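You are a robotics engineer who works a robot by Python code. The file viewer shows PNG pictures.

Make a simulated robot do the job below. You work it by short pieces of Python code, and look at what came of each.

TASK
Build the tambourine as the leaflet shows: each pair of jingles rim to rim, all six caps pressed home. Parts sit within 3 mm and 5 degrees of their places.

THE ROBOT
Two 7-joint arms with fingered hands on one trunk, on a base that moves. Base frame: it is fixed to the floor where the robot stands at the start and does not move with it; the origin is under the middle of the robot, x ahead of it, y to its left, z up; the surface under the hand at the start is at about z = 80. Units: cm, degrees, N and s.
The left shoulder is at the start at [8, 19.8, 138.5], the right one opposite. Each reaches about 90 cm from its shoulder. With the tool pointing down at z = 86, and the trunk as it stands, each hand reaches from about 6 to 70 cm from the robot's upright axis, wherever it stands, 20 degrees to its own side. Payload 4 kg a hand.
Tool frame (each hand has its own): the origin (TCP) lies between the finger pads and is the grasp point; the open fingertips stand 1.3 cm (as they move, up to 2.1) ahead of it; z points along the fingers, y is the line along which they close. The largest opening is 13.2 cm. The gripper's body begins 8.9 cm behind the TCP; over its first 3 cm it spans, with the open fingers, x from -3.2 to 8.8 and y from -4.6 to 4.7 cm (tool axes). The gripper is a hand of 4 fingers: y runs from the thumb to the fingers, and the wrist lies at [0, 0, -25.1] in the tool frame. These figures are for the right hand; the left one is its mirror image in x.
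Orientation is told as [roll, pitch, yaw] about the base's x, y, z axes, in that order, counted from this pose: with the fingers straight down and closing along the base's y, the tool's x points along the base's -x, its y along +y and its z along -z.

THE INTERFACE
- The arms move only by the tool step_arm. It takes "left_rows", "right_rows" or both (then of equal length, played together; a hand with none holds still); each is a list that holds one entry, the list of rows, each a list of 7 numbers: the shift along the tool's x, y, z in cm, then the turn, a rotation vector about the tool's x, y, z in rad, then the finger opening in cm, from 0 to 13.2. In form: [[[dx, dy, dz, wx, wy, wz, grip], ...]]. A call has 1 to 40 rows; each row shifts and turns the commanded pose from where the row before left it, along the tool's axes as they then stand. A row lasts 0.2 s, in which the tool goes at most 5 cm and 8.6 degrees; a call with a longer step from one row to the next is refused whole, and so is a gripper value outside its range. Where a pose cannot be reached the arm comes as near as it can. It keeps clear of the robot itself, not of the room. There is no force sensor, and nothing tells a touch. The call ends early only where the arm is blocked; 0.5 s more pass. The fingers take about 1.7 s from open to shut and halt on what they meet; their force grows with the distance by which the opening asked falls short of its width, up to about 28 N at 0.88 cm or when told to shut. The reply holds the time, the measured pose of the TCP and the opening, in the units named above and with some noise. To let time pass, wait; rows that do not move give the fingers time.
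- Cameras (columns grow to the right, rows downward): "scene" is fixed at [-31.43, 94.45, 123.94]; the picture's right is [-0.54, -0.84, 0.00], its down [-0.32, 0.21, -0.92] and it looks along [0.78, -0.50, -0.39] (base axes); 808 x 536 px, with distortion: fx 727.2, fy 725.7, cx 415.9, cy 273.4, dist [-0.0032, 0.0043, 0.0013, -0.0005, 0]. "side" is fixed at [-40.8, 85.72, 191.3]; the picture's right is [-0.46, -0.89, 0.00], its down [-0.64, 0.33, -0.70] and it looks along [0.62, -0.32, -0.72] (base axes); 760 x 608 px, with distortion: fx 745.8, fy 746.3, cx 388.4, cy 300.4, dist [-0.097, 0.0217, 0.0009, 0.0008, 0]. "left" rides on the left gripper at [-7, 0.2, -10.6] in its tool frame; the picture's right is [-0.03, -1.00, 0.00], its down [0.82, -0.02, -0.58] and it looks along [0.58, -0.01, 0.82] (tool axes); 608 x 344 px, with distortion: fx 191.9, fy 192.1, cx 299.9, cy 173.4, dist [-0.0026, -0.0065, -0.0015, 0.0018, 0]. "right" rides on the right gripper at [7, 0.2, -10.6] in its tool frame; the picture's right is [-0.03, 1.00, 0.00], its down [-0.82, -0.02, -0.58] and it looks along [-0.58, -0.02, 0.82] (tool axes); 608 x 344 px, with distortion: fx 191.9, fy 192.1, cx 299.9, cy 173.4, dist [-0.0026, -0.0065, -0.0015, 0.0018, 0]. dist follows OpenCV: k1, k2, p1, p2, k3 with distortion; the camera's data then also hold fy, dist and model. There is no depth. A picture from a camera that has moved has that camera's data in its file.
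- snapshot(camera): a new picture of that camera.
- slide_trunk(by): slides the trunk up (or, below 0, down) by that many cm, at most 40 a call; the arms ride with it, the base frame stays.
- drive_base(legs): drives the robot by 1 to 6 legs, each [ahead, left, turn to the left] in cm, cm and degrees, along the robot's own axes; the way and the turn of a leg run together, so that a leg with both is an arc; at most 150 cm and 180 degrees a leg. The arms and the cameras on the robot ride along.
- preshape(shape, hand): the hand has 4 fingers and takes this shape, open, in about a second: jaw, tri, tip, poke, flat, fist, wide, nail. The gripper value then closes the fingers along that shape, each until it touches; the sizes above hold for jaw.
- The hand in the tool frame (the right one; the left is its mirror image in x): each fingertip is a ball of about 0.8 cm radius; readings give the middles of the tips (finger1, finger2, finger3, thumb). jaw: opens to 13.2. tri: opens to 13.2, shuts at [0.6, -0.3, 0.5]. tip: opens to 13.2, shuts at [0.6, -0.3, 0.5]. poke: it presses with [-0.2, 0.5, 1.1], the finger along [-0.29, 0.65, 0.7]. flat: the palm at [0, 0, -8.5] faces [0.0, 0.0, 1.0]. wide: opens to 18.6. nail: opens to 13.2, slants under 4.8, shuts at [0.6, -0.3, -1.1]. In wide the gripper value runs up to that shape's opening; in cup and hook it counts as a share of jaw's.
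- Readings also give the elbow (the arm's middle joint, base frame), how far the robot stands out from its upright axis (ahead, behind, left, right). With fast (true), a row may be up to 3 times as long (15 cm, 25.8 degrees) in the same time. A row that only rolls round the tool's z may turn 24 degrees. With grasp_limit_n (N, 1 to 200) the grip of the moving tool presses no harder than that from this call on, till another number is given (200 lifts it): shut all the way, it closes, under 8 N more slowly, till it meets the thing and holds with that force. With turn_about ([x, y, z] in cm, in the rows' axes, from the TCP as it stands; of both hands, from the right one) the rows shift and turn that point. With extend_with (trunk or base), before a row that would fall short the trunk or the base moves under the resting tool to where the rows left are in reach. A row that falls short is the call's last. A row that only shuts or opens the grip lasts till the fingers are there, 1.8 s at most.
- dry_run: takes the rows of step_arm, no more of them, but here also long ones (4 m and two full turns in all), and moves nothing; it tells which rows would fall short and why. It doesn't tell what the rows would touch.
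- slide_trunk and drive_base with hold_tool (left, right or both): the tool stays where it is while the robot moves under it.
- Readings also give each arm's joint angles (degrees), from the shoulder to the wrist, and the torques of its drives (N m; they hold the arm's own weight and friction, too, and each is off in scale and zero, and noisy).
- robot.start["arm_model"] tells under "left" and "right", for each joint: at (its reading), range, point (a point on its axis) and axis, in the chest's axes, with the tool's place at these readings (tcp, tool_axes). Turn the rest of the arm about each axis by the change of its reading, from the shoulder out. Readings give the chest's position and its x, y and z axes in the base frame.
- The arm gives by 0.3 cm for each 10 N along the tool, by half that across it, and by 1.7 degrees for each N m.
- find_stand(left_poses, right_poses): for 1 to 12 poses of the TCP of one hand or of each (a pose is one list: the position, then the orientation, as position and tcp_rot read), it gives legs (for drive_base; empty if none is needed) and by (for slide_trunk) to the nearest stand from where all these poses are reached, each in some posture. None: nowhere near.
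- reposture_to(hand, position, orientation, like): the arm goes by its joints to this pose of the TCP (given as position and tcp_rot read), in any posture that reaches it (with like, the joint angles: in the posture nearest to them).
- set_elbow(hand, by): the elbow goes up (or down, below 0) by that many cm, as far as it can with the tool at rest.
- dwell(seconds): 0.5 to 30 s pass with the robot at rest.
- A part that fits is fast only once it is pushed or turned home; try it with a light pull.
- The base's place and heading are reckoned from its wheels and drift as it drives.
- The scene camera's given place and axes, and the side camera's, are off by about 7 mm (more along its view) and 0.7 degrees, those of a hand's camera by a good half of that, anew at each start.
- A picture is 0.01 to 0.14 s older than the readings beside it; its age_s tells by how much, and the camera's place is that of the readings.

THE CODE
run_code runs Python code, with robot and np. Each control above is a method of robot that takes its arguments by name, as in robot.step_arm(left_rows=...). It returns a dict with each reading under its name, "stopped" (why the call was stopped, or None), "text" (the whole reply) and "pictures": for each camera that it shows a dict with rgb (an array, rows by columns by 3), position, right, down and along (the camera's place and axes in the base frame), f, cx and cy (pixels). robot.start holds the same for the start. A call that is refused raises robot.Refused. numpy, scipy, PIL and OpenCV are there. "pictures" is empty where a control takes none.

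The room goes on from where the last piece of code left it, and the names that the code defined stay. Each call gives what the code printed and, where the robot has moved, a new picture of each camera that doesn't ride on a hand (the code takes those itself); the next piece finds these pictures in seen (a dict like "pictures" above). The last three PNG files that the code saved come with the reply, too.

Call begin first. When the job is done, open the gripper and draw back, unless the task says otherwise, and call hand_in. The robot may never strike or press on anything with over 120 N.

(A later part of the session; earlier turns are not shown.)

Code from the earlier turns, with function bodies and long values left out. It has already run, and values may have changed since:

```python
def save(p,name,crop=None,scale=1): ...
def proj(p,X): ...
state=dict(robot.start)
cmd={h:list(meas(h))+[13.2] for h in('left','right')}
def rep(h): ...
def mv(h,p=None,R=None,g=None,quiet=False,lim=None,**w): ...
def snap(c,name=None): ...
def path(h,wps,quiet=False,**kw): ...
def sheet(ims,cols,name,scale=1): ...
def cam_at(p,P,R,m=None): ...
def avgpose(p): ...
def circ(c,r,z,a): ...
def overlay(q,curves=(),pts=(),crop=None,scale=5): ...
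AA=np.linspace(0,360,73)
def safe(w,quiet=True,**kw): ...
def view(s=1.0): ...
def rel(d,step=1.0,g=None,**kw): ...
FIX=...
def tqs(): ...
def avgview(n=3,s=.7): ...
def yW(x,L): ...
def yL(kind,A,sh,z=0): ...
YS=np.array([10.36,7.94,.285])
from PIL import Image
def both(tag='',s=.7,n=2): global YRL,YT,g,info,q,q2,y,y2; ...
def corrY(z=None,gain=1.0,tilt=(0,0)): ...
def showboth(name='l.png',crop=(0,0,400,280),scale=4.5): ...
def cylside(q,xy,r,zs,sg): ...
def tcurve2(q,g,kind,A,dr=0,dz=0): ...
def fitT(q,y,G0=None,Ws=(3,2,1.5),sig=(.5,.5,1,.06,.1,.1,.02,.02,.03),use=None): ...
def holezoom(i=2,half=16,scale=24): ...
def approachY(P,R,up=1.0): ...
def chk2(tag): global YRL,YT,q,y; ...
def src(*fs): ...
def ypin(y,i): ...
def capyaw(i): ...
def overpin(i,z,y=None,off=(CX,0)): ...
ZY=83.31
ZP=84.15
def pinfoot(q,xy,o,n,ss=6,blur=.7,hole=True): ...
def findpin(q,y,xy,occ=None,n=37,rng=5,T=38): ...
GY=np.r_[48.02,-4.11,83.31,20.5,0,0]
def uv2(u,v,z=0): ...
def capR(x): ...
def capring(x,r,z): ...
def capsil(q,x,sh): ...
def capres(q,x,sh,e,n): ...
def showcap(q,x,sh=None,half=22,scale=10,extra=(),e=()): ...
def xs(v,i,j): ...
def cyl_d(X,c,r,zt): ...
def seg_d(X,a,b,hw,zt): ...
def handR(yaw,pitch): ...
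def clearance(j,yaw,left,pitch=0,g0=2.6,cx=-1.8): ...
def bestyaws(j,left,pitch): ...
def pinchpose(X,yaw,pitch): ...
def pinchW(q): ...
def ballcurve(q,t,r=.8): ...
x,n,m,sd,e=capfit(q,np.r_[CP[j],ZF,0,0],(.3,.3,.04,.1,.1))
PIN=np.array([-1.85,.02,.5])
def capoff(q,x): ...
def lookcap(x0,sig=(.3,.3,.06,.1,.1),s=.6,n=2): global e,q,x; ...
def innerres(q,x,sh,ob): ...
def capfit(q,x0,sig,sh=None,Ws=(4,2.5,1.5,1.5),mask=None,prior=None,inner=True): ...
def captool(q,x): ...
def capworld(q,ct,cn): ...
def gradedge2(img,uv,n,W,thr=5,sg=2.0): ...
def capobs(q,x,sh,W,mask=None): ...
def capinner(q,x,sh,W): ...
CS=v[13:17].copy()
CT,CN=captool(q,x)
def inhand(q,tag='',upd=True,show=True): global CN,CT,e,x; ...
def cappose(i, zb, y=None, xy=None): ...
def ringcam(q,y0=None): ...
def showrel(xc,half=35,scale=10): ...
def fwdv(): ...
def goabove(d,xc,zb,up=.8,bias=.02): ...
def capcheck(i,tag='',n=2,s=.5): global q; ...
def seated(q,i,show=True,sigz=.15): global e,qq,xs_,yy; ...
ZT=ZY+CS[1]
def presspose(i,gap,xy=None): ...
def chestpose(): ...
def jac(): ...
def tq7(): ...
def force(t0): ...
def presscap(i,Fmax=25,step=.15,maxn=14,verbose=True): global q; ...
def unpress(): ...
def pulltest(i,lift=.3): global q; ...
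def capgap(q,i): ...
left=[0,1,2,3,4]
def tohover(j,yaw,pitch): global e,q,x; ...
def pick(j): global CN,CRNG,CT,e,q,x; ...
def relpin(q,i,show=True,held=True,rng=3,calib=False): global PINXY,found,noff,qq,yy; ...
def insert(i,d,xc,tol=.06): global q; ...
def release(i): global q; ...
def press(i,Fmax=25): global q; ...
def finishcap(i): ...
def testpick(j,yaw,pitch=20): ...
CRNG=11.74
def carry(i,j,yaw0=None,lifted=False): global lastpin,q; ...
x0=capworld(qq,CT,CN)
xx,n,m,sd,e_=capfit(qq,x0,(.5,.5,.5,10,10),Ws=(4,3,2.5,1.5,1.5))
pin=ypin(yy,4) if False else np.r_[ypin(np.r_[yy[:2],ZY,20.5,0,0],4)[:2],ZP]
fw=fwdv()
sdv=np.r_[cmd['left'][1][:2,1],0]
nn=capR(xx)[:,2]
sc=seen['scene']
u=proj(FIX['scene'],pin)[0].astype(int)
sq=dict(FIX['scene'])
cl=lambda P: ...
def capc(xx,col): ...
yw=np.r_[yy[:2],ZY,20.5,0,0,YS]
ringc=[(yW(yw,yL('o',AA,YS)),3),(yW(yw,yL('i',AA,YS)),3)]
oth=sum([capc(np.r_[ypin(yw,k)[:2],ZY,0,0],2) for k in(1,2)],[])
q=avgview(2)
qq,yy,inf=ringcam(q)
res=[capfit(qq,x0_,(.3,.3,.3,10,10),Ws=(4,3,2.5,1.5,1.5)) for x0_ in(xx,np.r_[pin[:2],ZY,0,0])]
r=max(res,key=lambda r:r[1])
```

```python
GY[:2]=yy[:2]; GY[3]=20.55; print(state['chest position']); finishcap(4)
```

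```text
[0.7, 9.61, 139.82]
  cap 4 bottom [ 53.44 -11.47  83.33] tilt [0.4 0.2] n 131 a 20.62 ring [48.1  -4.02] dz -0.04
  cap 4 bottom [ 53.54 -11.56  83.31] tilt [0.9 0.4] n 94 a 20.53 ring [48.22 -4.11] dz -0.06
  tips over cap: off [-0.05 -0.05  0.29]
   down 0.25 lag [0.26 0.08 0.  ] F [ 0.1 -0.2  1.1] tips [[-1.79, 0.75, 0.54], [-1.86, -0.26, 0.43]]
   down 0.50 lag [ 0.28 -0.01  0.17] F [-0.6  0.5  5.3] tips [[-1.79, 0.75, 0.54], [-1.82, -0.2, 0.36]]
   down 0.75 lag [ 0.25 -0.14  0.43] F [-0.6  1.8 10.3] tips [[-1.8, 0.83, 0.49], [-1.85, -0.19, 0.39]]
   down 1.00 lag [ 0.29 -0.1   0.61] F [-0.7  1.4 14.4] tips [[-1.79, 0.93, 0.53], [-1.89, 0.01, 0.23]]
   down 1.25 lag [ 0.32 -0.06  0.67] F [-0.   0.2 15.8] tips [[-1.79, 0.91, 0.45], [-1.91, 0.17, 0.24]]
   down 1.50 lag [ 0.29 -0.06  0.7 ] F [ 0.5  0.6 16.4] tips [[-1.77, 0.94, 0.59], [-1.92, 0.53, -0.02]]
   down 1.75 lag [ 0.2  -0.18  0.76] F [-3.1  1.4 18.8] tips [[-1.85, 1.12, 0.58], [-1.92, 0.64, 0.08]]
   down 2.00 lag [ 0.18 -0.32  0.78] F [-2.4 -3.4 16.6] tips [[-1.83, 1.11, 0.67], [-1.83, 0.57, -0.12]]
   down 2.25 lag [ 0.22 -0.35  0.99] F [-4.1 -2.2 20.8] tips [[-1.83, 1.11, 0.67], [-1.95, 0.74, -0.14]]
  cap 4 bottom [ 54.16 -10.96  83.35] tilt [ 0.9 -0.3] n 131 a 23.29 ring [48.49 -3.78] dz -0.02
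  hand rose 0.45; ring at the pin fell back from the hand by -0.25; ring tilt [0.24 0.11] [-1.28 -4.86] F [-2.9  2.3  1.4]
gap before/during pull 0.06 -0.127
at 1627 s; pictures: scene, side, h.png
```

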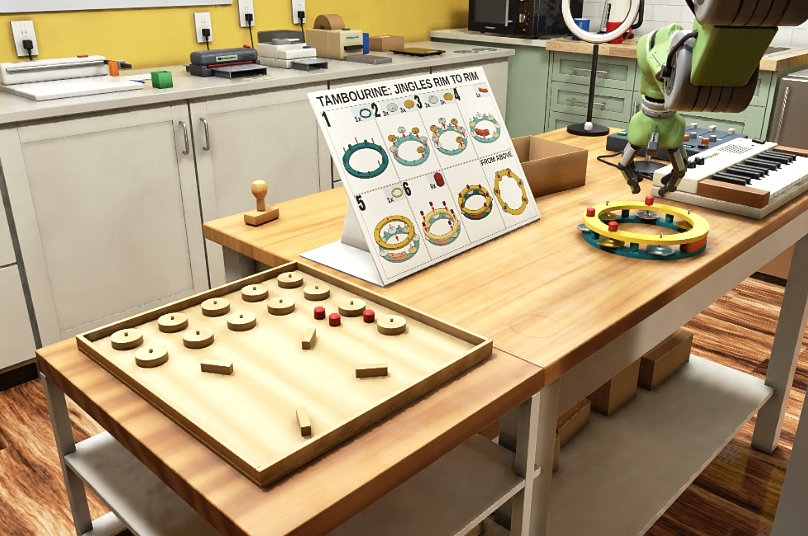

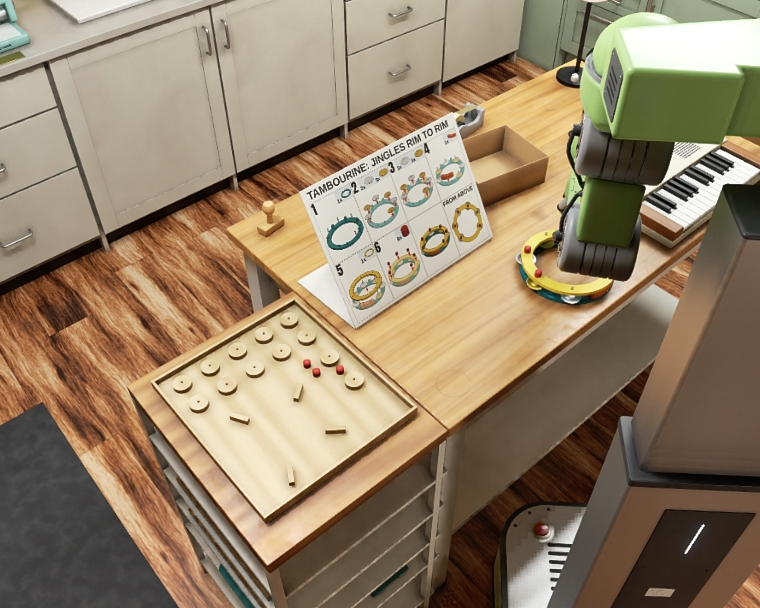

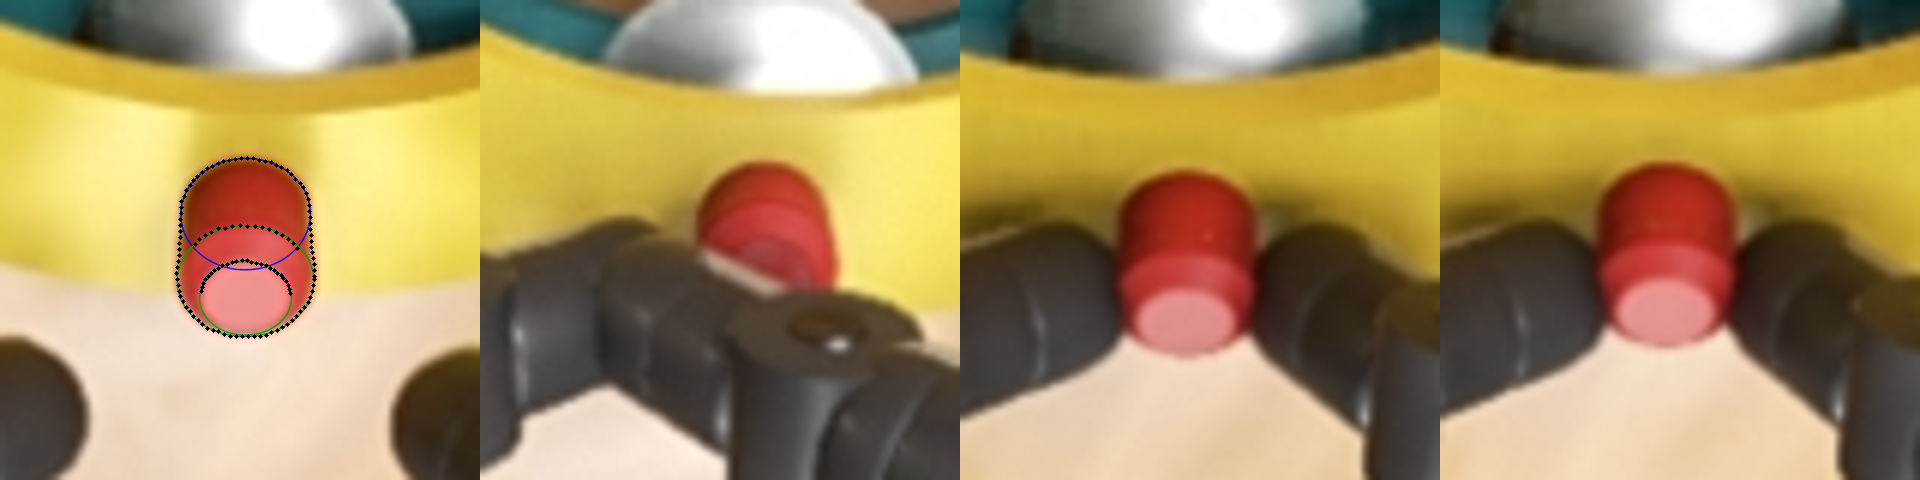

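```python
q=avgview(2); seated(q,4); GY[:2]=yy[:2]; GY[3]=np.degrees(np.arctan2(*(xs_[:2]-yy[:2])[::-1]))-(125-50*4); print(GY)
def presscap(i,Fmax=22,step=.15,maxn=14,verbose=True):
    global q
    ty=np.mean([q['tips'][0,1],q['tips'][3,1]]); Rq=qq['base'][1]; mid=lambda q_:pinchW(q_)+Rq[:,1]*(ty-PIN[1])
    a=np.degrees(np.arctan2(*(xs_[:2]-yy[:2])[::-1]))-(125-50*i); cap=lambda y_:np.r_[ypin(np.r_[y_[:2],ZY,a,0,0],i)[:2],ZT+.92]
    d=cap(yy)+[0,0,.25]-mid(qq)
    for k in range(2):
        tgt=cmd['left'][0]+d; path('left',[dict(p=tgt+[0,0,.7],step=.4),dict(p=tgt,step=.3)],quiet=True); q=view(.5)
        q2_,y_,inf=ringcam(q); off=mid(q2_)-cap(y_); print('  tips over cap: off',off.round(2),'ty %.2f'%ty); d=-.8*np.r_[off[:2],0]
        if np.linalg.norm(off[:2])<.12: break
    t0=tq7(); z0=cmd['left'][0][2]
    for k in range(maxn):
        rel([0,0,-step],step); q=view(.5); F=force(t0); sh=np.mean([q['tips'][0,1],q['tips'][3,1]])-ty
        if verbose: print('   down %.2f'%(z0-cmd['left'][0][2]),'lag',(q['base'][0]-cmd['left'][0]).round(2),'F',F.round(1),'tip shift %.2f'%sh)
        if F[2]>Fmax or np.linalg.norm(F[:2])>10 or abs(sh)>.35: break
    return F
def press(i,Fmax=22):
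    global q
    P,R=presspose(i,1.4); safe([dict(p=cmd['left'][0]+[0,0,1.5],step=1),dict(p=P+[0,0,1],R=R,step=1.5,ang=5)]); mv('left',g=0,lim=200,quiet=True); path('left',[dict(p=P,step=.4)],quiet=True)
    q=avgview(2); seated(q,i); F=presscap(i,Fmax=Fmax,step=.25,maxn=9); im=overlay(q,[],crop=(260,90,340,170),scale=6); unpress(); return im
print(bestyaws(1,left,20)); testpick(1,-140)
o,d=tohover(1,-140,20); rep('left'); save(showcap(q,x,half=70,scale=6,e=e,extra=[(ballcurve(q,t),3) for t in q['tips']]),'h.png')
```

```text
cap 4 bottom [ 53.92 -11.01  83.35] tilt [0.8 0. ] n 127 a 22.53 ring [48.36 -3.77] dz 0.03
[48.36 -3.77 83.31 22.53  0.    0.  ]
[(-140.0, 0.53), (65.0, 0.2), (-290.0, 0.13), (30.0, 0.03)]
1 -140 wrist r 40.3 51 every row is in reach
left fingertips at the last pose, as now bent (base frame): [[49.9, 56.3, 81.5], [52.5, 58.5, 82.8], [49.5, 62.0, 82.8], [46.9, 59.7, 81.4]]
wrist r 40.3 az 50.7 clear 0.53
  cap [48.67 57.94 80.57  0.01 -0.01] 128 0.06 fwd,side,ball height [0.02 0.18 3.18] tq [11.89 12.93  5.63]
left t 1637.4 p [49.75 59.09 84.85] rpy [-0.1, 19.7, -139.7] err [ 0.09  0.12 -0.05] rot [-0.12  0.29  0.33] grip 2.45 q [81.4, -9.8, 43.8, 58.6, 28.9, -86.7, -75.4]
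at 1637 s; pictures: scene, side, h.png
```

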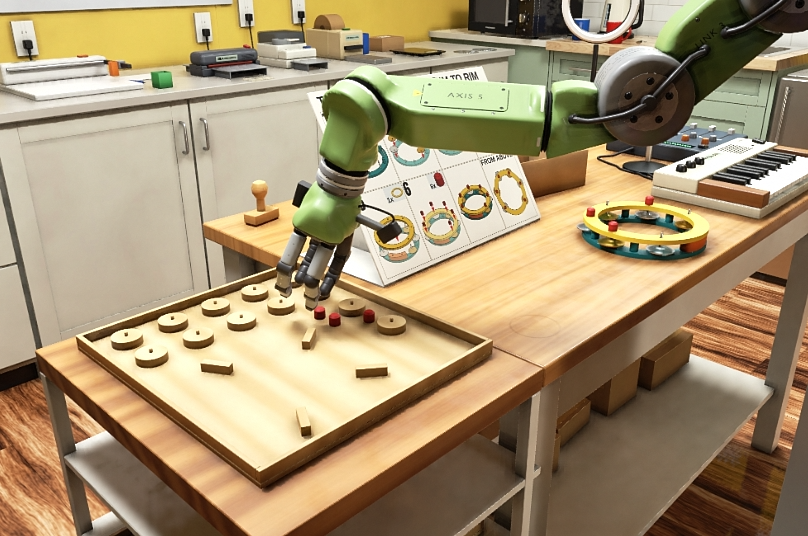

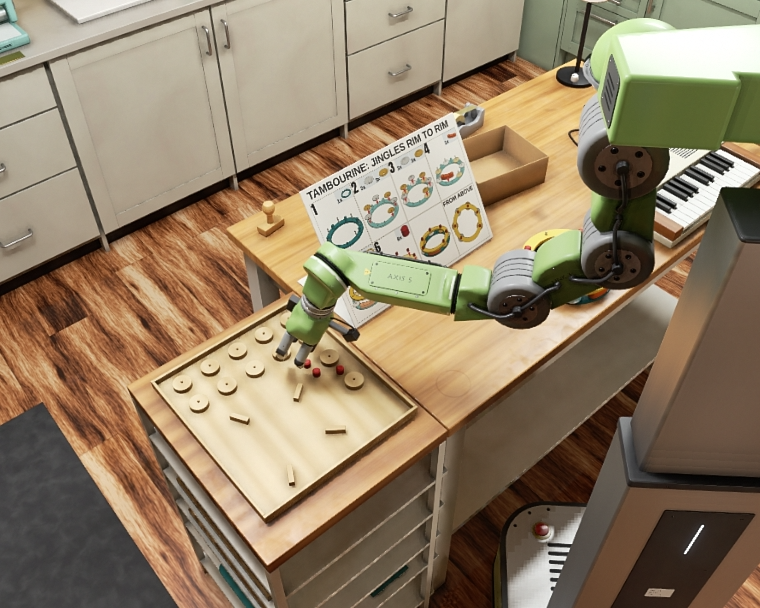

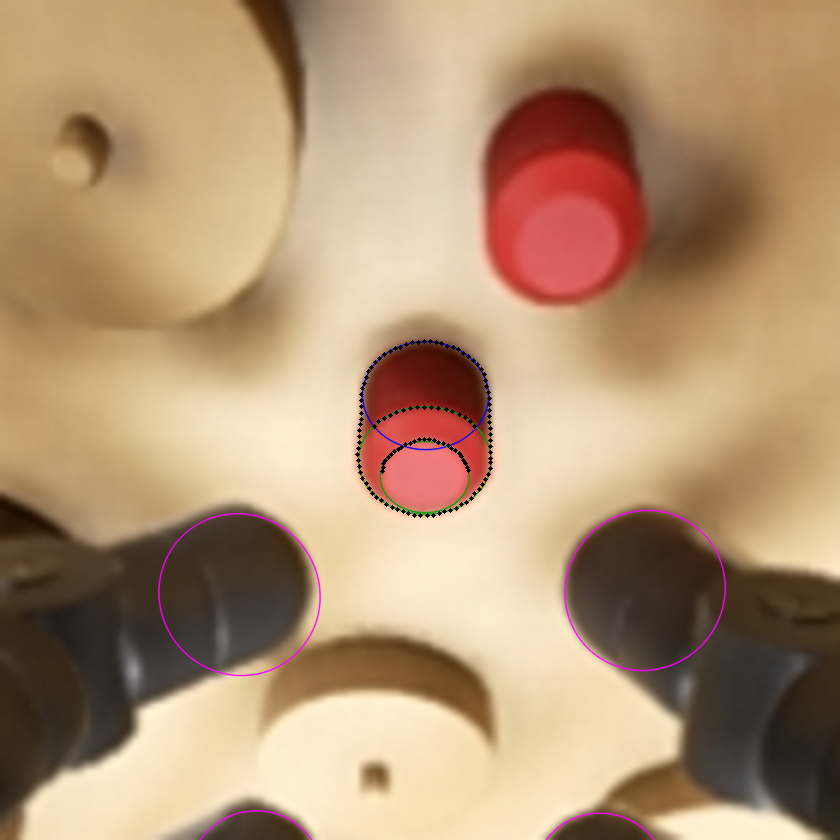

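```python
def pick(j,ft=.02):
    global q,x,e,CT,CN,CRNG
    SG_=(.3,.3,.04,.1,.1); o,d=capoff(q,x); tgt=cmd['left'][0]+np.r_[d[:2],0]-ft*fwdv()+[0,0,1.25-o[2]]
    path('left',[dict(p=tgt+[0,0,1.2],step=.5),dict(p=tgt,step=.35)],quiet=True); o,d=lookcap(x,sig=SG_); T0=tqs()
    for att in range(4):
        if abs(o[0]-ft)<.09 and abs(o[1])<.15:
            for k in range(7):
                rel([0,0,-.05],.1); o,d=lookcap(x,n=1,s=.5,sig=SG_)
                if (tqs()-T0)[1:].sum()<-.4 or o[2]<1.0: break
            if abs(o[0]-ft)<.055+.01*att and abs(o[1])<.18: break
        tgt=cmd['left'][0]+.8*(np.r_[d[:2],0]-ft*fwdv())+[0,0,1.24-o[2]]; path('left',[dict(p=tgt+[0,0,.7],step=.5),dict(p=tgt,step=.35)],quiet=True); o,d=lookcap(x,sig=SG_)
    x0=x.copy(); assert abs(o[0])<.12 and o[2]<1.16
    mv('left',g=0,lim=6,quiet=True); o,d=lookcap(np.r_[x[:2],x0[2],0,0],sig=(.3,.3,.02,3,3))
    CT,CN=captool(q,x); CRNG=np.linalg.norm(x[:3]+capR(x)@[0,0,1.05]-q['position']); print('  range',round(CRNG,3)); CRNG=.5*(CRNG+11.77); hs=[showcap(q,x,half=35,scale=8,e=e)]
    rel([0,0,.4],.2); q=avgview(2,1.0); inhand(q,'lift'); hs.append(showcap(q,x,half=35,scale=8,e=e)); sheet(hs,3,'h.png'); print(capoff(q,x)[0])
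pick(1)
```

```text
cap [48.61 57.88 80.53 -0.01 -0.  ] 135 0.08 fwd,side,ball height [-0.01  0.04  1.34] tq [11.81 12.77  5.64]
  cap [48.61 57.88 80.52 -0.05 -0.01] 135 0.06 fwd,side,ball height [0.01 0.04 1.35] tq [11.88 12.73  5.64]
  cap [48.69 57.93 80.5  -0.05 -0.  ] 136 0.06 fwd,side,ball height [-0.   -0.02  1.21] tq [11.74 12.73  5.69]
  cap [48.61 57.91 80.51 -0.06  0.01] 135 0.07 fwd,side,ball height [ 0.07 -0.01  1.18] tq [11.84 12.79  5.63]
  cap [48.61 57.95 80.46 -0.09 -0.01] 136 0.09 fwd,side,ball height [0.02 0.01 1.12] tq [11.35 12.2   5.38]
  cap [48.71 57.77 80.48  0.19  0.46] 89 0.07 fwd,side,ball height [-0.    0.19  1.11] tq [10.98 11.9   5.2 ]
  range 11.805
lift CT [-2.25  0.2   1.54] pitch 20.1 roll -0.8 bias -0.00 44 grip 0.43
[-0.03  0.18  1.11]
at 1647 s; pictures: scene, side, h.png
```

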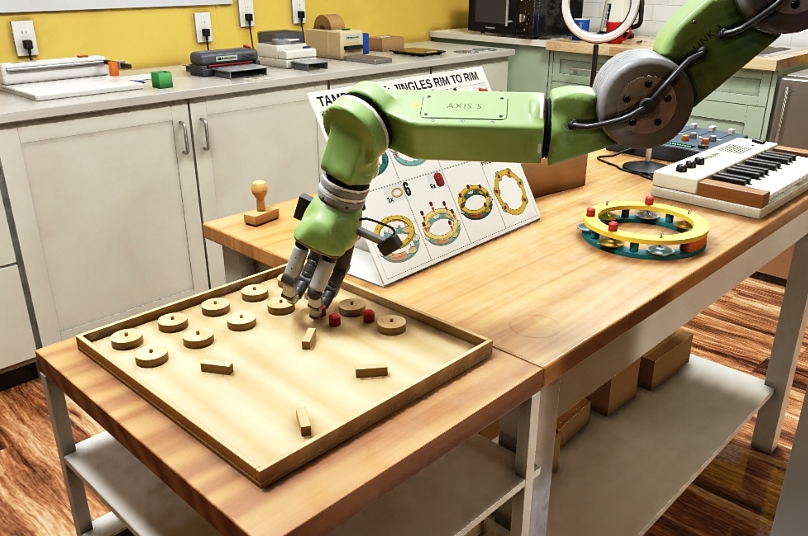

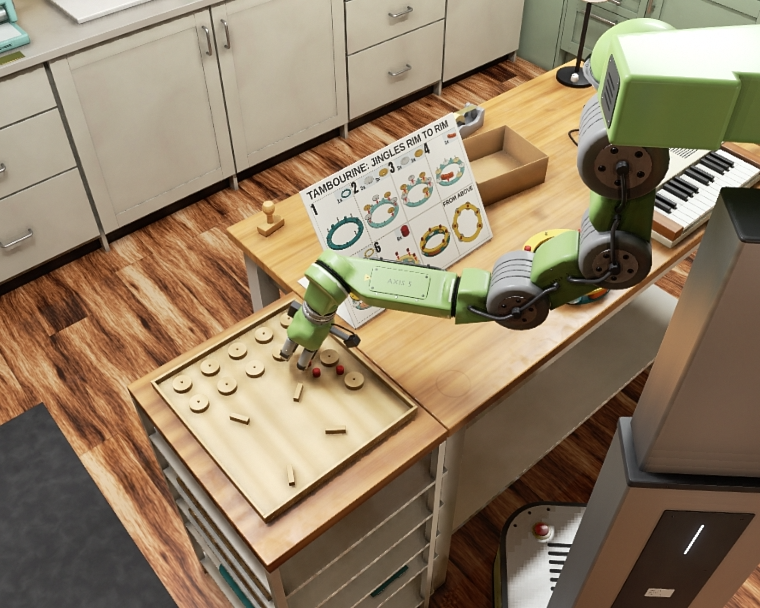

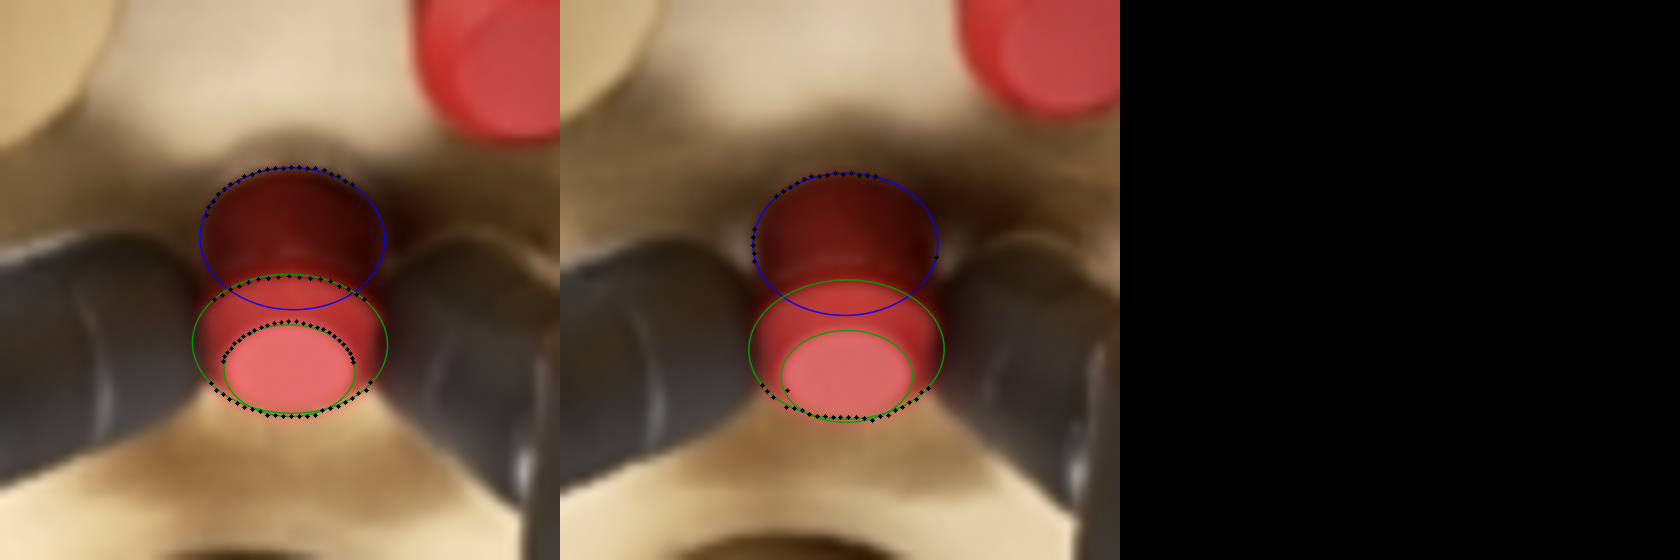

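```python
CRNG=11.76
def insert(i,d,xc,tol=.045):
    global q
    goabove(d,xc,84.45); d,xc=capcheck(i,'a')
    for k in range(4):
        if np.linalg.norm(d+.02*fwdv())<tol+.008*k: break
        goabove(d*.7,xc,84.45,up=.6); d,xc=capcheck(i,'b')
    T0=tqs(); hs=[showrel(xc,30,8)]; CN0=CN.copy(); ok=False
    if np.linalg.norm(d+.02*fwdv())<.08:
        for k,dz in enumerate([xc[2]-84.15,.15,.15,.17,.17,.1,.08,.08,.08]):
            rel([0,0,-dz],.2); d,xc=capcheck(i,'d%d'%k); hs.append(showrel(xc,30,8))
            if (tqs()-T0)[1:].sum()<-.9 or np.degrees(np.arccos(min(CN@CN0,1)))>3.5: print('stopped on load or tilt'); break
            if xc[2]<83.45: ok=True; break
    sheet(hs[:8],4,'h.png'); print('inserted',ok); return ok,d,xc
i=3; d,xc=carry(i,1)
if np.linalg.norm(d)<.6: ok,d,xc=insert(i,d,xc)
```

```text
up CT [-2.27  0.19  1.5 ] pitch 21.3 roll -0.2 bias -0.30 42 grip 0.51
left t 1650.4 p [46.47 56.06 91.08] rpy [-0.1, 0.0, -139.8] err [-0.02 -0.02 -0.09] rot [0.08 0.06 0.2 ] grip 0.51 q [80.2, -6.1, 56.9, 49.4, 43.6, -124.6, -55.4]
there CT [-2.27  0.23  1.5 ] pitch 21.2 roll -2.0 bias -0.28 62 grip 0.45
over CT [-2.22  0.21  1.52] pitch 17.9 roll 1.0 bias -0.14 64 grip 0.52
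  pin-cap fwd -0.242 side 0.024  bottom z 85.51 tilt [ 2.7 -3.6] ring [48.51 -3.72] 22.51 dz 0.01 res {2: '0.02,-0.08', 3: '-0.00,0.00', 4: '-0.00,0.01'} v -0.03,-0.01 tq [12.29 13.91  5.73]
left t 1660.2 p [59.38 -4.06 87.71] rpy [-2.1, 21.3, 177.0] err [ 0.29  0.01 -0.11] rot [-0.04 -0.11  0.21] grip 0.52 q [-8.6, -10.6, 56.7, 47.8, 13.4, -93.3, -24.0]
a CT [-2.23  0.21  1.52] pitch 18.4 roll 0.9 bias -0.11 58 grip 0.52
  pin-cap fwd -0.035 side 0.040  bottom z 84.40 tilt [ 2.7 -3.1] ring [48.46 -3.7 ] 22.59 dz 0.01 res {2: '0.02,-0.08', 4: '-0.00,0.01'} v -0.02,-0.00 tq [12.68 13.65  5.7 ]
d0 CT [-2.23  0.21  1.5 ] pitch 19.6 roll 0.4 bias -0.12 47 grip 0.55
  pin-cap fwd -0.000 side 0.008  bottom z 84.23 tilt [ 2.3 -1.9] ring [48.41 -3.69] 22.53 dz -0.01 res {2: '0.02,-0.09', 4: '-0.00,0.02'} v -0.02,-0.00 tq [12.62 13.61  5.56]
d1 CT [-2.24  0.21  1.5 ] pitch 19.6 roll 0.2 bias -0.06 43 grip 0.55
  pin-cap fwd 0.016 side 0.022  bottom z 84.07 tilt [ 2.1 -1.9] ring [48.44 -3.63] 22.54 dz 0.02 res {2: '0.02,-0.09', 4: '-0.00,0.02'} v -0.02,0.00 tq [12.46 13.69  5.66]
d2 CT [-2.24  0.2   1.51] pitch 19.1 roll -0.9 bias -0.12 41 grip 0.47
  pin-cap fwd 0.042 side -0.002  bottom z 83.99 tilt [ 0.9 -2.3] ring [48.43 -3.71] 22.48 dz -0.05 res {2: '0.02,-0.08', 4: '-0.00,0.02'} v -0.01,0.00 tq [12.6  13.62  5.56]
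d3 CT [-2.22  0.2   1.52] pitch 18.0 roll -0.9 bias -0.30 30 grip 0.47
  pin-cap fwd 0.032 side 0.015  bottom z 83.75 tilt [ 0.8 -3.4] ring [48.47 -3.68] 22.56 dz -0.05 res {2: '0.02,-0.09', 4: '-0.00,0.02'} v -0.01,0.00 tq [12.54 13.6   5.57]
d4 CT [-2.25  0.2   1.51] pitch 19.2 roll -1.4 bias -0.14 24 grip 0.47
  pin-cap fwd 0.036 side 0.056  bottom z 83.58 tilt [ 0.4 -2.2] ring [48.45 -3.67] 22.58 dz 0.00 res {2: '0.02,-0.09', 4: '-0.00,0.02'} v -0.01,0.00 tq [12.43 13.62  5.6 ]
d5 CT [-2.25  0.2   1.51] pitch 19.5 roll -0.5 bias -0.03 29 grip 0.47
  pin-cap fwd 0.080 side 0.010  bottom z 83.48 tilt [ 1.3 -1.9] ring [48.44 -3.68] 22.55 dz -0.02 res {2: '0.02,-0.09', 4: '-0.00,0.02'} v -0.01,0.00 tq [12.38 13.6   5.59]
d6 CT [-2.25  0.22  1.51] pitch 19.6 roll -1.1 bias -0.07 35 grip 0.47
  pin-cap fwd 0.066 side 0.039  bottom z 83.42 tilt [ 0.8 -1.7] ring [48.48 -3.68] 22.54 dz 0.01 res {2: '0.02,-0.10', 4: '-0.00,0.03'} v -0.01,0.01 tq [12.58 13.53  5.56]
inserted True
at 1671 s; pictures: scene, side, h.png
```

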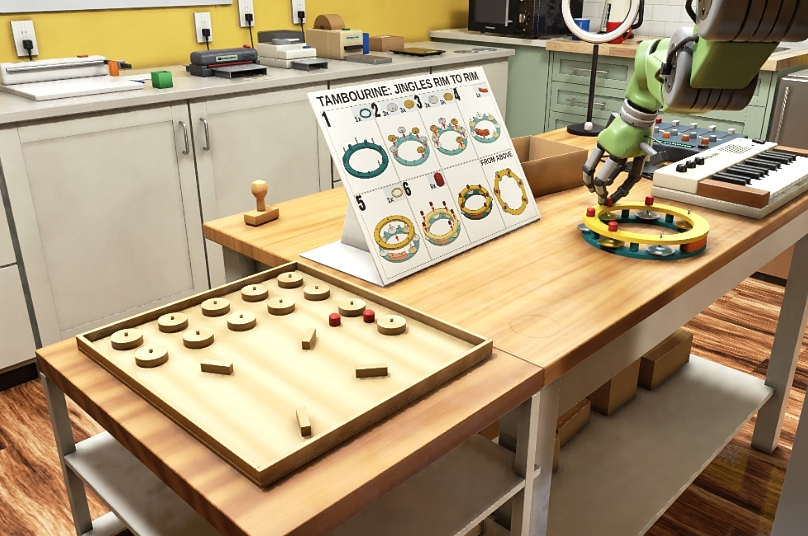

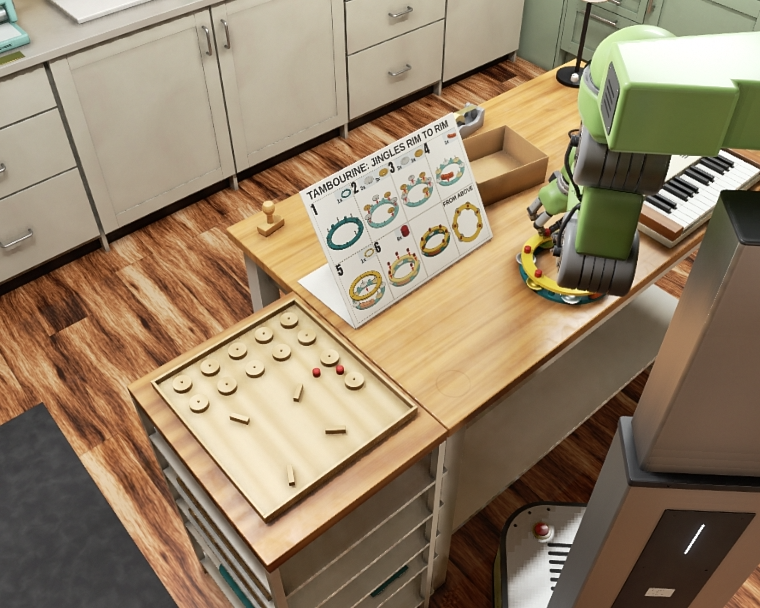

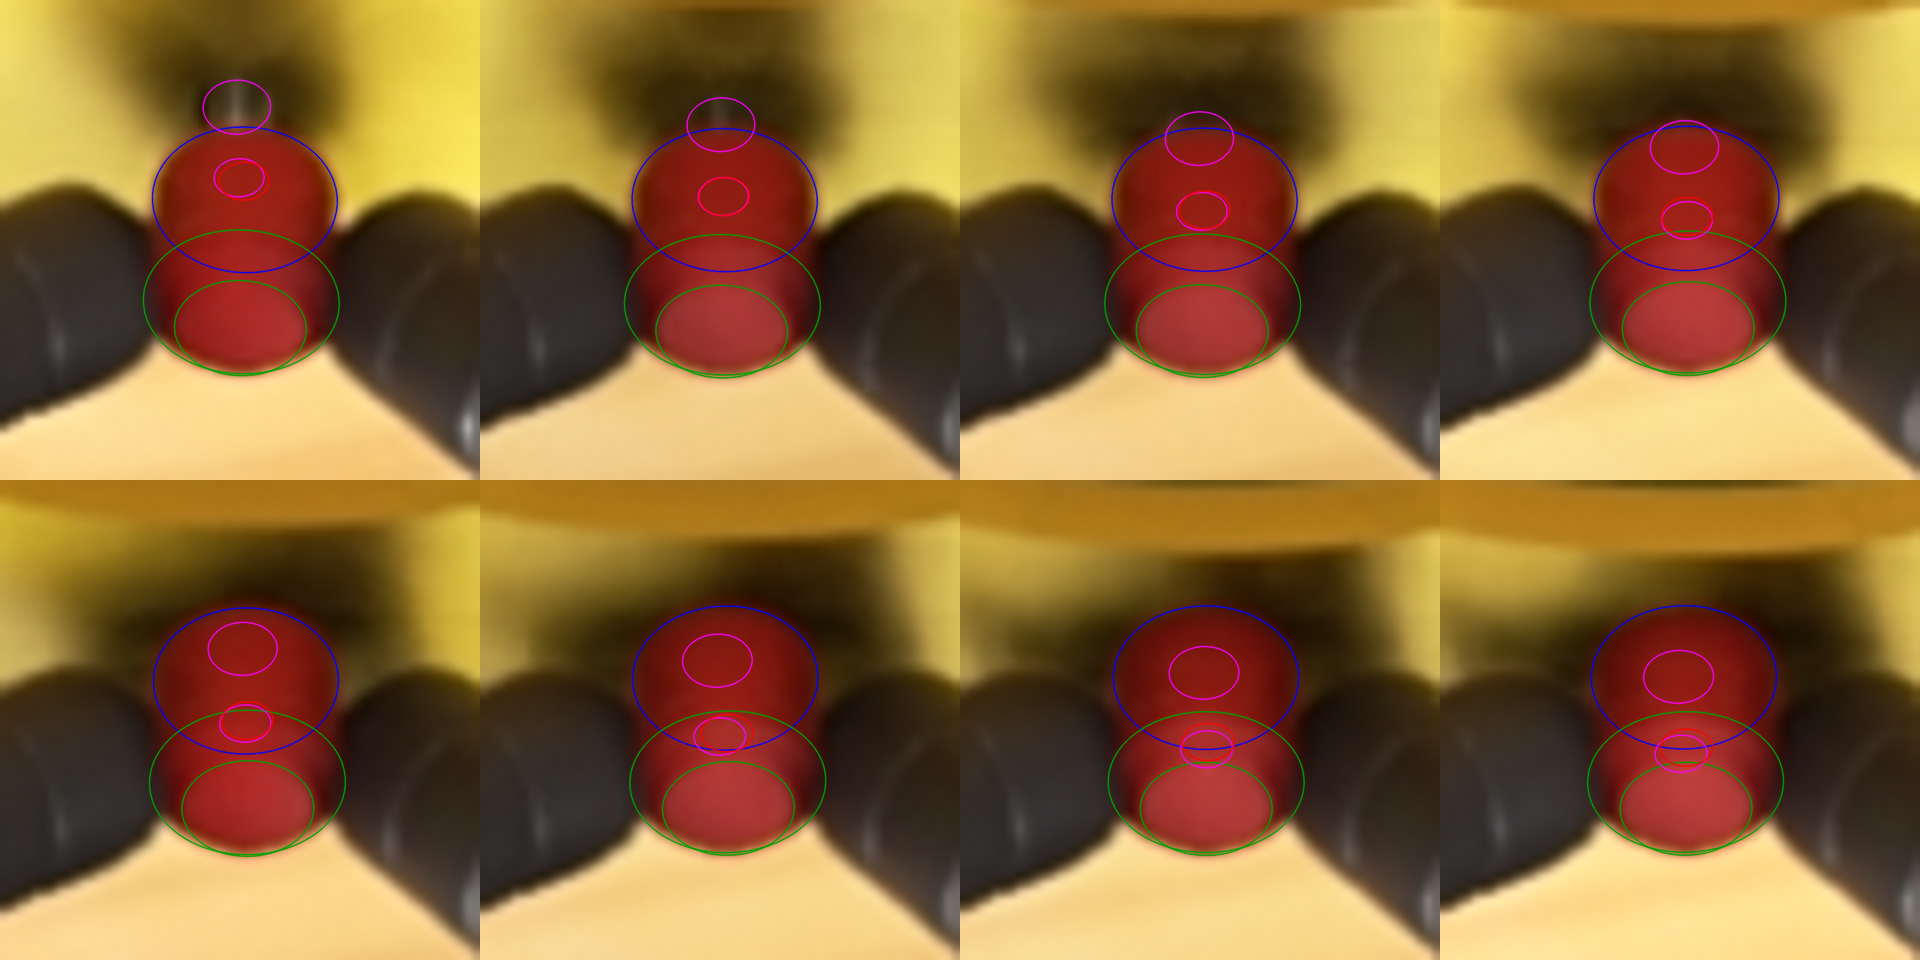

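```python
GY[:2]=yy[:2]; GY[3]=22.55; finishcap(3)
```

```text
cap 3 bottom [57.57 -4.12 83.34] tilt [ 1.  -0.3] n 119 a 22.97 ring [48.44 -3.8 ] dz 0.06
  cap 3 bottom [57.58 -4.05 83.27] tilt [ 0.2 -0.2] n 99 a 22.96 ring [48.43 -3.72] dz 0.06
  tips over cap: off [-0.02 -0.01  0.24] ty 0.13
   down 0.25 lag [ 0.14  0.24 -0.08] F [ 0.1 -0.   0.2] tip shift 0.00
   down 0.50 lag [0.2  0.17 0.16] F [-0.9  1.   5.6] tip shift 0.00
   down 0.75 lag [0.22 0.15 0.41] F [-1.5  1.8  9.9] tip shift 0.00
   down 1.00 lag [ 0.36 -0.07  0.59] F [-2.1  2.3 14.1] tip shift 0.07
   down 1.25 lag [ 0.39 -0.09  0.83] F [-1.4  0.8 16.7] tip shift 0.07
   down 1.50 lag [ 0.41 -0.1   1.07] F [-0.5  0.3 22. ] tip shift 0.08
   down 1.75 lag [ 0.56 -0.11  1.25] F [-2.2  1.4 27.3] tip shift 0.08
  cap 3 bottom [57.7  -4.23 83.38] tilt [0.5 0.3] n 130 a 22.16 ring [48.57 -3.77] dz -0.02
  hand rose 0.21; ring at the pin fell back from the hand by 0.11; ring tilt [0.14 0.17] [ 0.07 -0.32] F [-3.1  1.6 -1.8]
gap before/during pull 0.067 0.094
at 1705 s; pictures: scene, side, h.png
```

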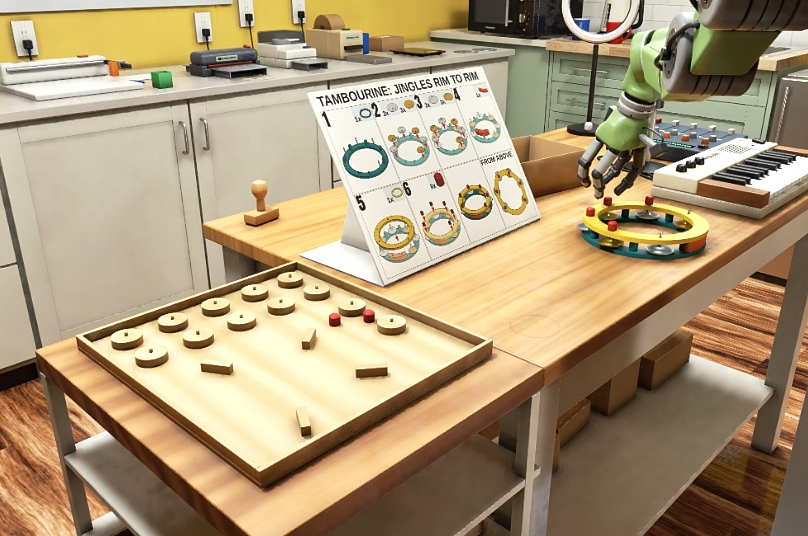

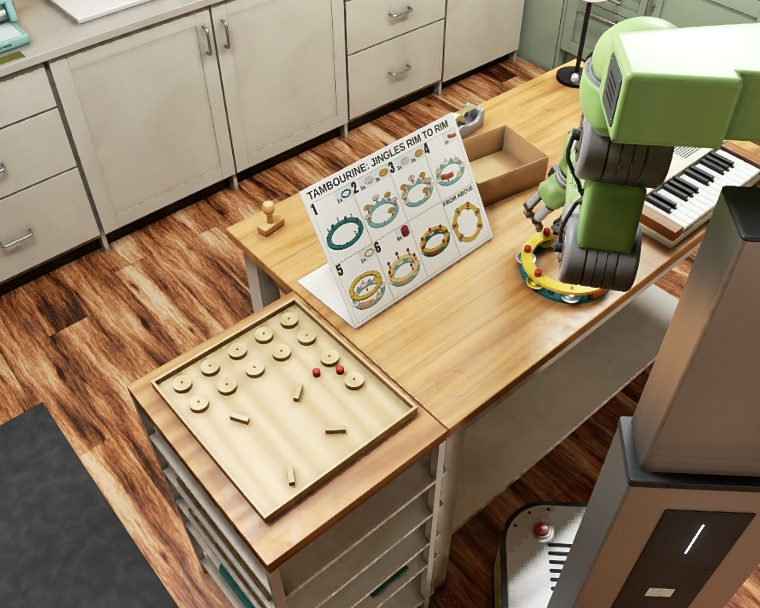

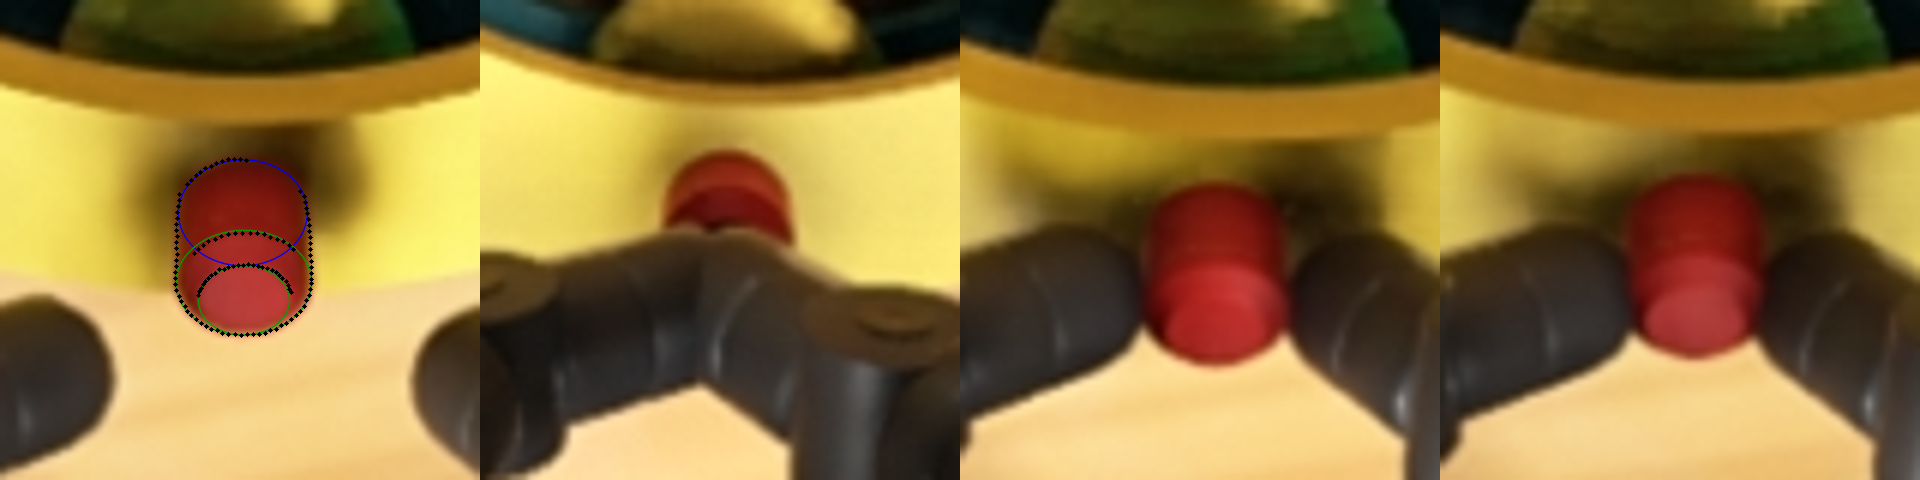

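```python
def updring(i):
    global q
    q=avgview(2); seated(q,i); GY[:2]=yy[:2]; GY[3]=np.degrees(np.arctan2(*(xs_[:2]-yy[:2])[::-1]))-(125-50*i); print(GY)
updring(3); print(left,bestyaws(2,left,20),bestyaws(2,left,24)); print([(y_,round(clearance(2,y_,left,22),2)) for y_ in list(range(-250,-175,5))+list(range(-80,-5,5))])
```

```text
cap 3 bottom [57.7  -4.16 83.37] tilt [-0.1 -0. ] n 124 a 22.29 ring [48.56 -3.72] dz 0.00
[48.56 -3.72 83.31 22.29  0.    0.  ]
[0, 2] [(-70.0, 0.31), (-235.0, 0.27), (-290.0, 0.19), (-105.0, 0.18)] [(-70.0, 0.55), (-235.0, 0.49), (-285.0, 0.39), (-105.0, 0.2)]
[(-250, np.float64(0.15)), (-245, np.float64(0.18)), (-240, np.float64(0.3)), (-235, np.float64(0.37)), (-230, np.float64(0.27)), (-225, np.float64(0.24)), (-220, np.float64(0.16)), (-215, np.float64(0.1)), (-210, np.float64(0.03)), (-205, np.float64(-0.05)), (-200, np.float64(-0.18)), (-195, np.float64(-0.24)), (-190, np.float64(-0.25)), (-185, np.float64(-0.19)), (-180, np.float64(-0.06)), (-80, np.float64(0.32)), (-75, np.float64(0.35)), (-70, np.float64(0.43)), (-65, np.float64(0.37)), (-60, np.float64(0.32)), (-55, np.float64(0.31)), (-50, np.float64(0.3)), (-45, np.float64(0.2)), (-40, np.float64(0.02)), (-35, np.float64(-0.12)), (-30, np.float64(-0.22)), (-25, np.float64(-0.25)), (-20, np.float64(-0.23)), (-15, np.float64(-0.14)), (-10, np.float64(0.01))]
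at 1705 s; pictures: scene, side
```

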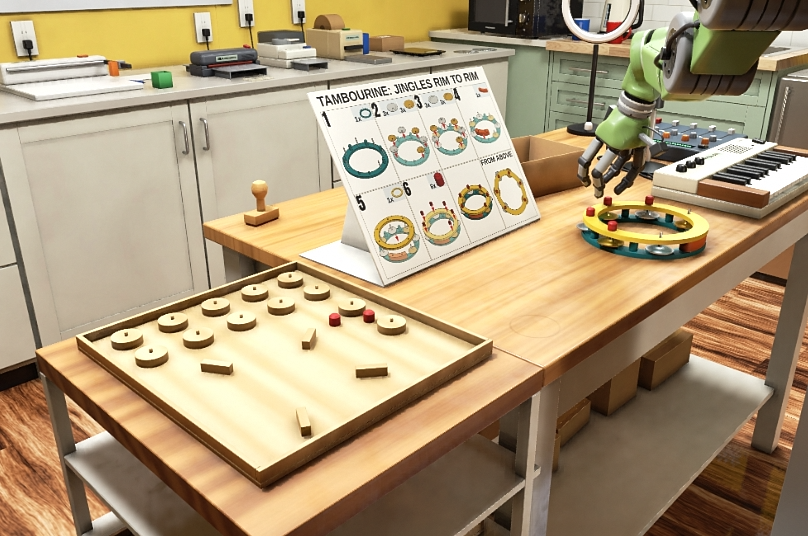

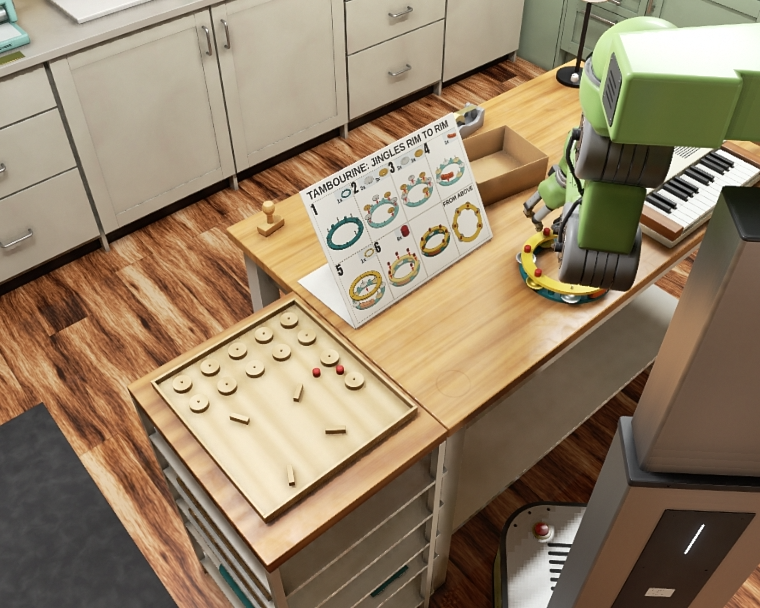

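```python
testpick(2,-70,21); o,d=tohover(2,-70,21); im0=showcap(q,x,half=70,scale=6,e=e); save(im0,'h0.png')
if np.hypot(*o[:2])<.5: pick(2)
```

```text
2 -70 wrist r 41.5 42 every row is in reach
left fingertips at the last pose, as now bent (base frame): [[47.7, 58.1, 81.6], [46.5, 61.2, 82.9], [42.4, 59.7, 82.9], [43.4, 56.5, 81.6]]
wrist r 41.5 az 42.2 clear 0.37
  cap [45.83 57.2  80.56 -0.01 -0.01] 126 0.08 fwd,side,ball height [-0.1   0.08  3.1 ] tq [11.74 13.57  5.5 ]
  cap [45.7  57.17 80.51 -0.05  0.  ] 132 0.07 fwd,side,ball height [-0.    0.09  1.37] tq [11.9  13.45  5.36]
  cap [45.69 57.23 80.53 -0.07 -0.01] 132 0.08 fwd,side,ball height [-0.02  0.06  1.33] tq [11.83 13.41  5.38]
  cap [45.69 57.23 80.53 -0.13  0.07] 133 0.08 fwd,side,ball height [-0.02  0.06  1.33] tq [12.11 13.42  5.35]
  cap [45.82 57.2  80.49 -0.15  0.06] 133 0.08 fwd,side,ball height [0.03 0.03 1.29] tq [12.1  13.34  5.39]
  cap [45.79 57.18 80.47 -0.16  0.05] 131 0.08 fwd,side,ball height [0.06 0.08 1.24] tq [12.11 13.37  5.36]
  cap [45.79 57.28 80.53 -0.22  0.12] 134 0.08 fwd,side,ball height [0.06 0.05 1.21] tq [11.76 13.35  5.32]
  cap [45.8  57.27 80.54 -0.23  0.1 ] 134 0.09 fwd,side,ball height [0.05 0.05 1.2 ] tq [12.11 13.29  5.36]
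  cap [45.72 57.19 80.47 -0.25  0.11] 133 0.06 fwd,side,ball height [-0.03  0.02  1.08] tq [11.35 11.95  4.57]
  cap [45.86 57.27 80.48 -0.66  0.26] 107 0.08 fwd,side,ball height [0.02 0.12 1.13] tq [10.6  11.29  4.2 ]
  range 11.839
lift CT [-2.27  0.09  1.54] pitch 21.4 roll 1.1 bias -0.04 62 grip 0.5
[-0.02  0.07  1.12]
at 1727 s; pictures: scene, side, h0.png, h.png
```

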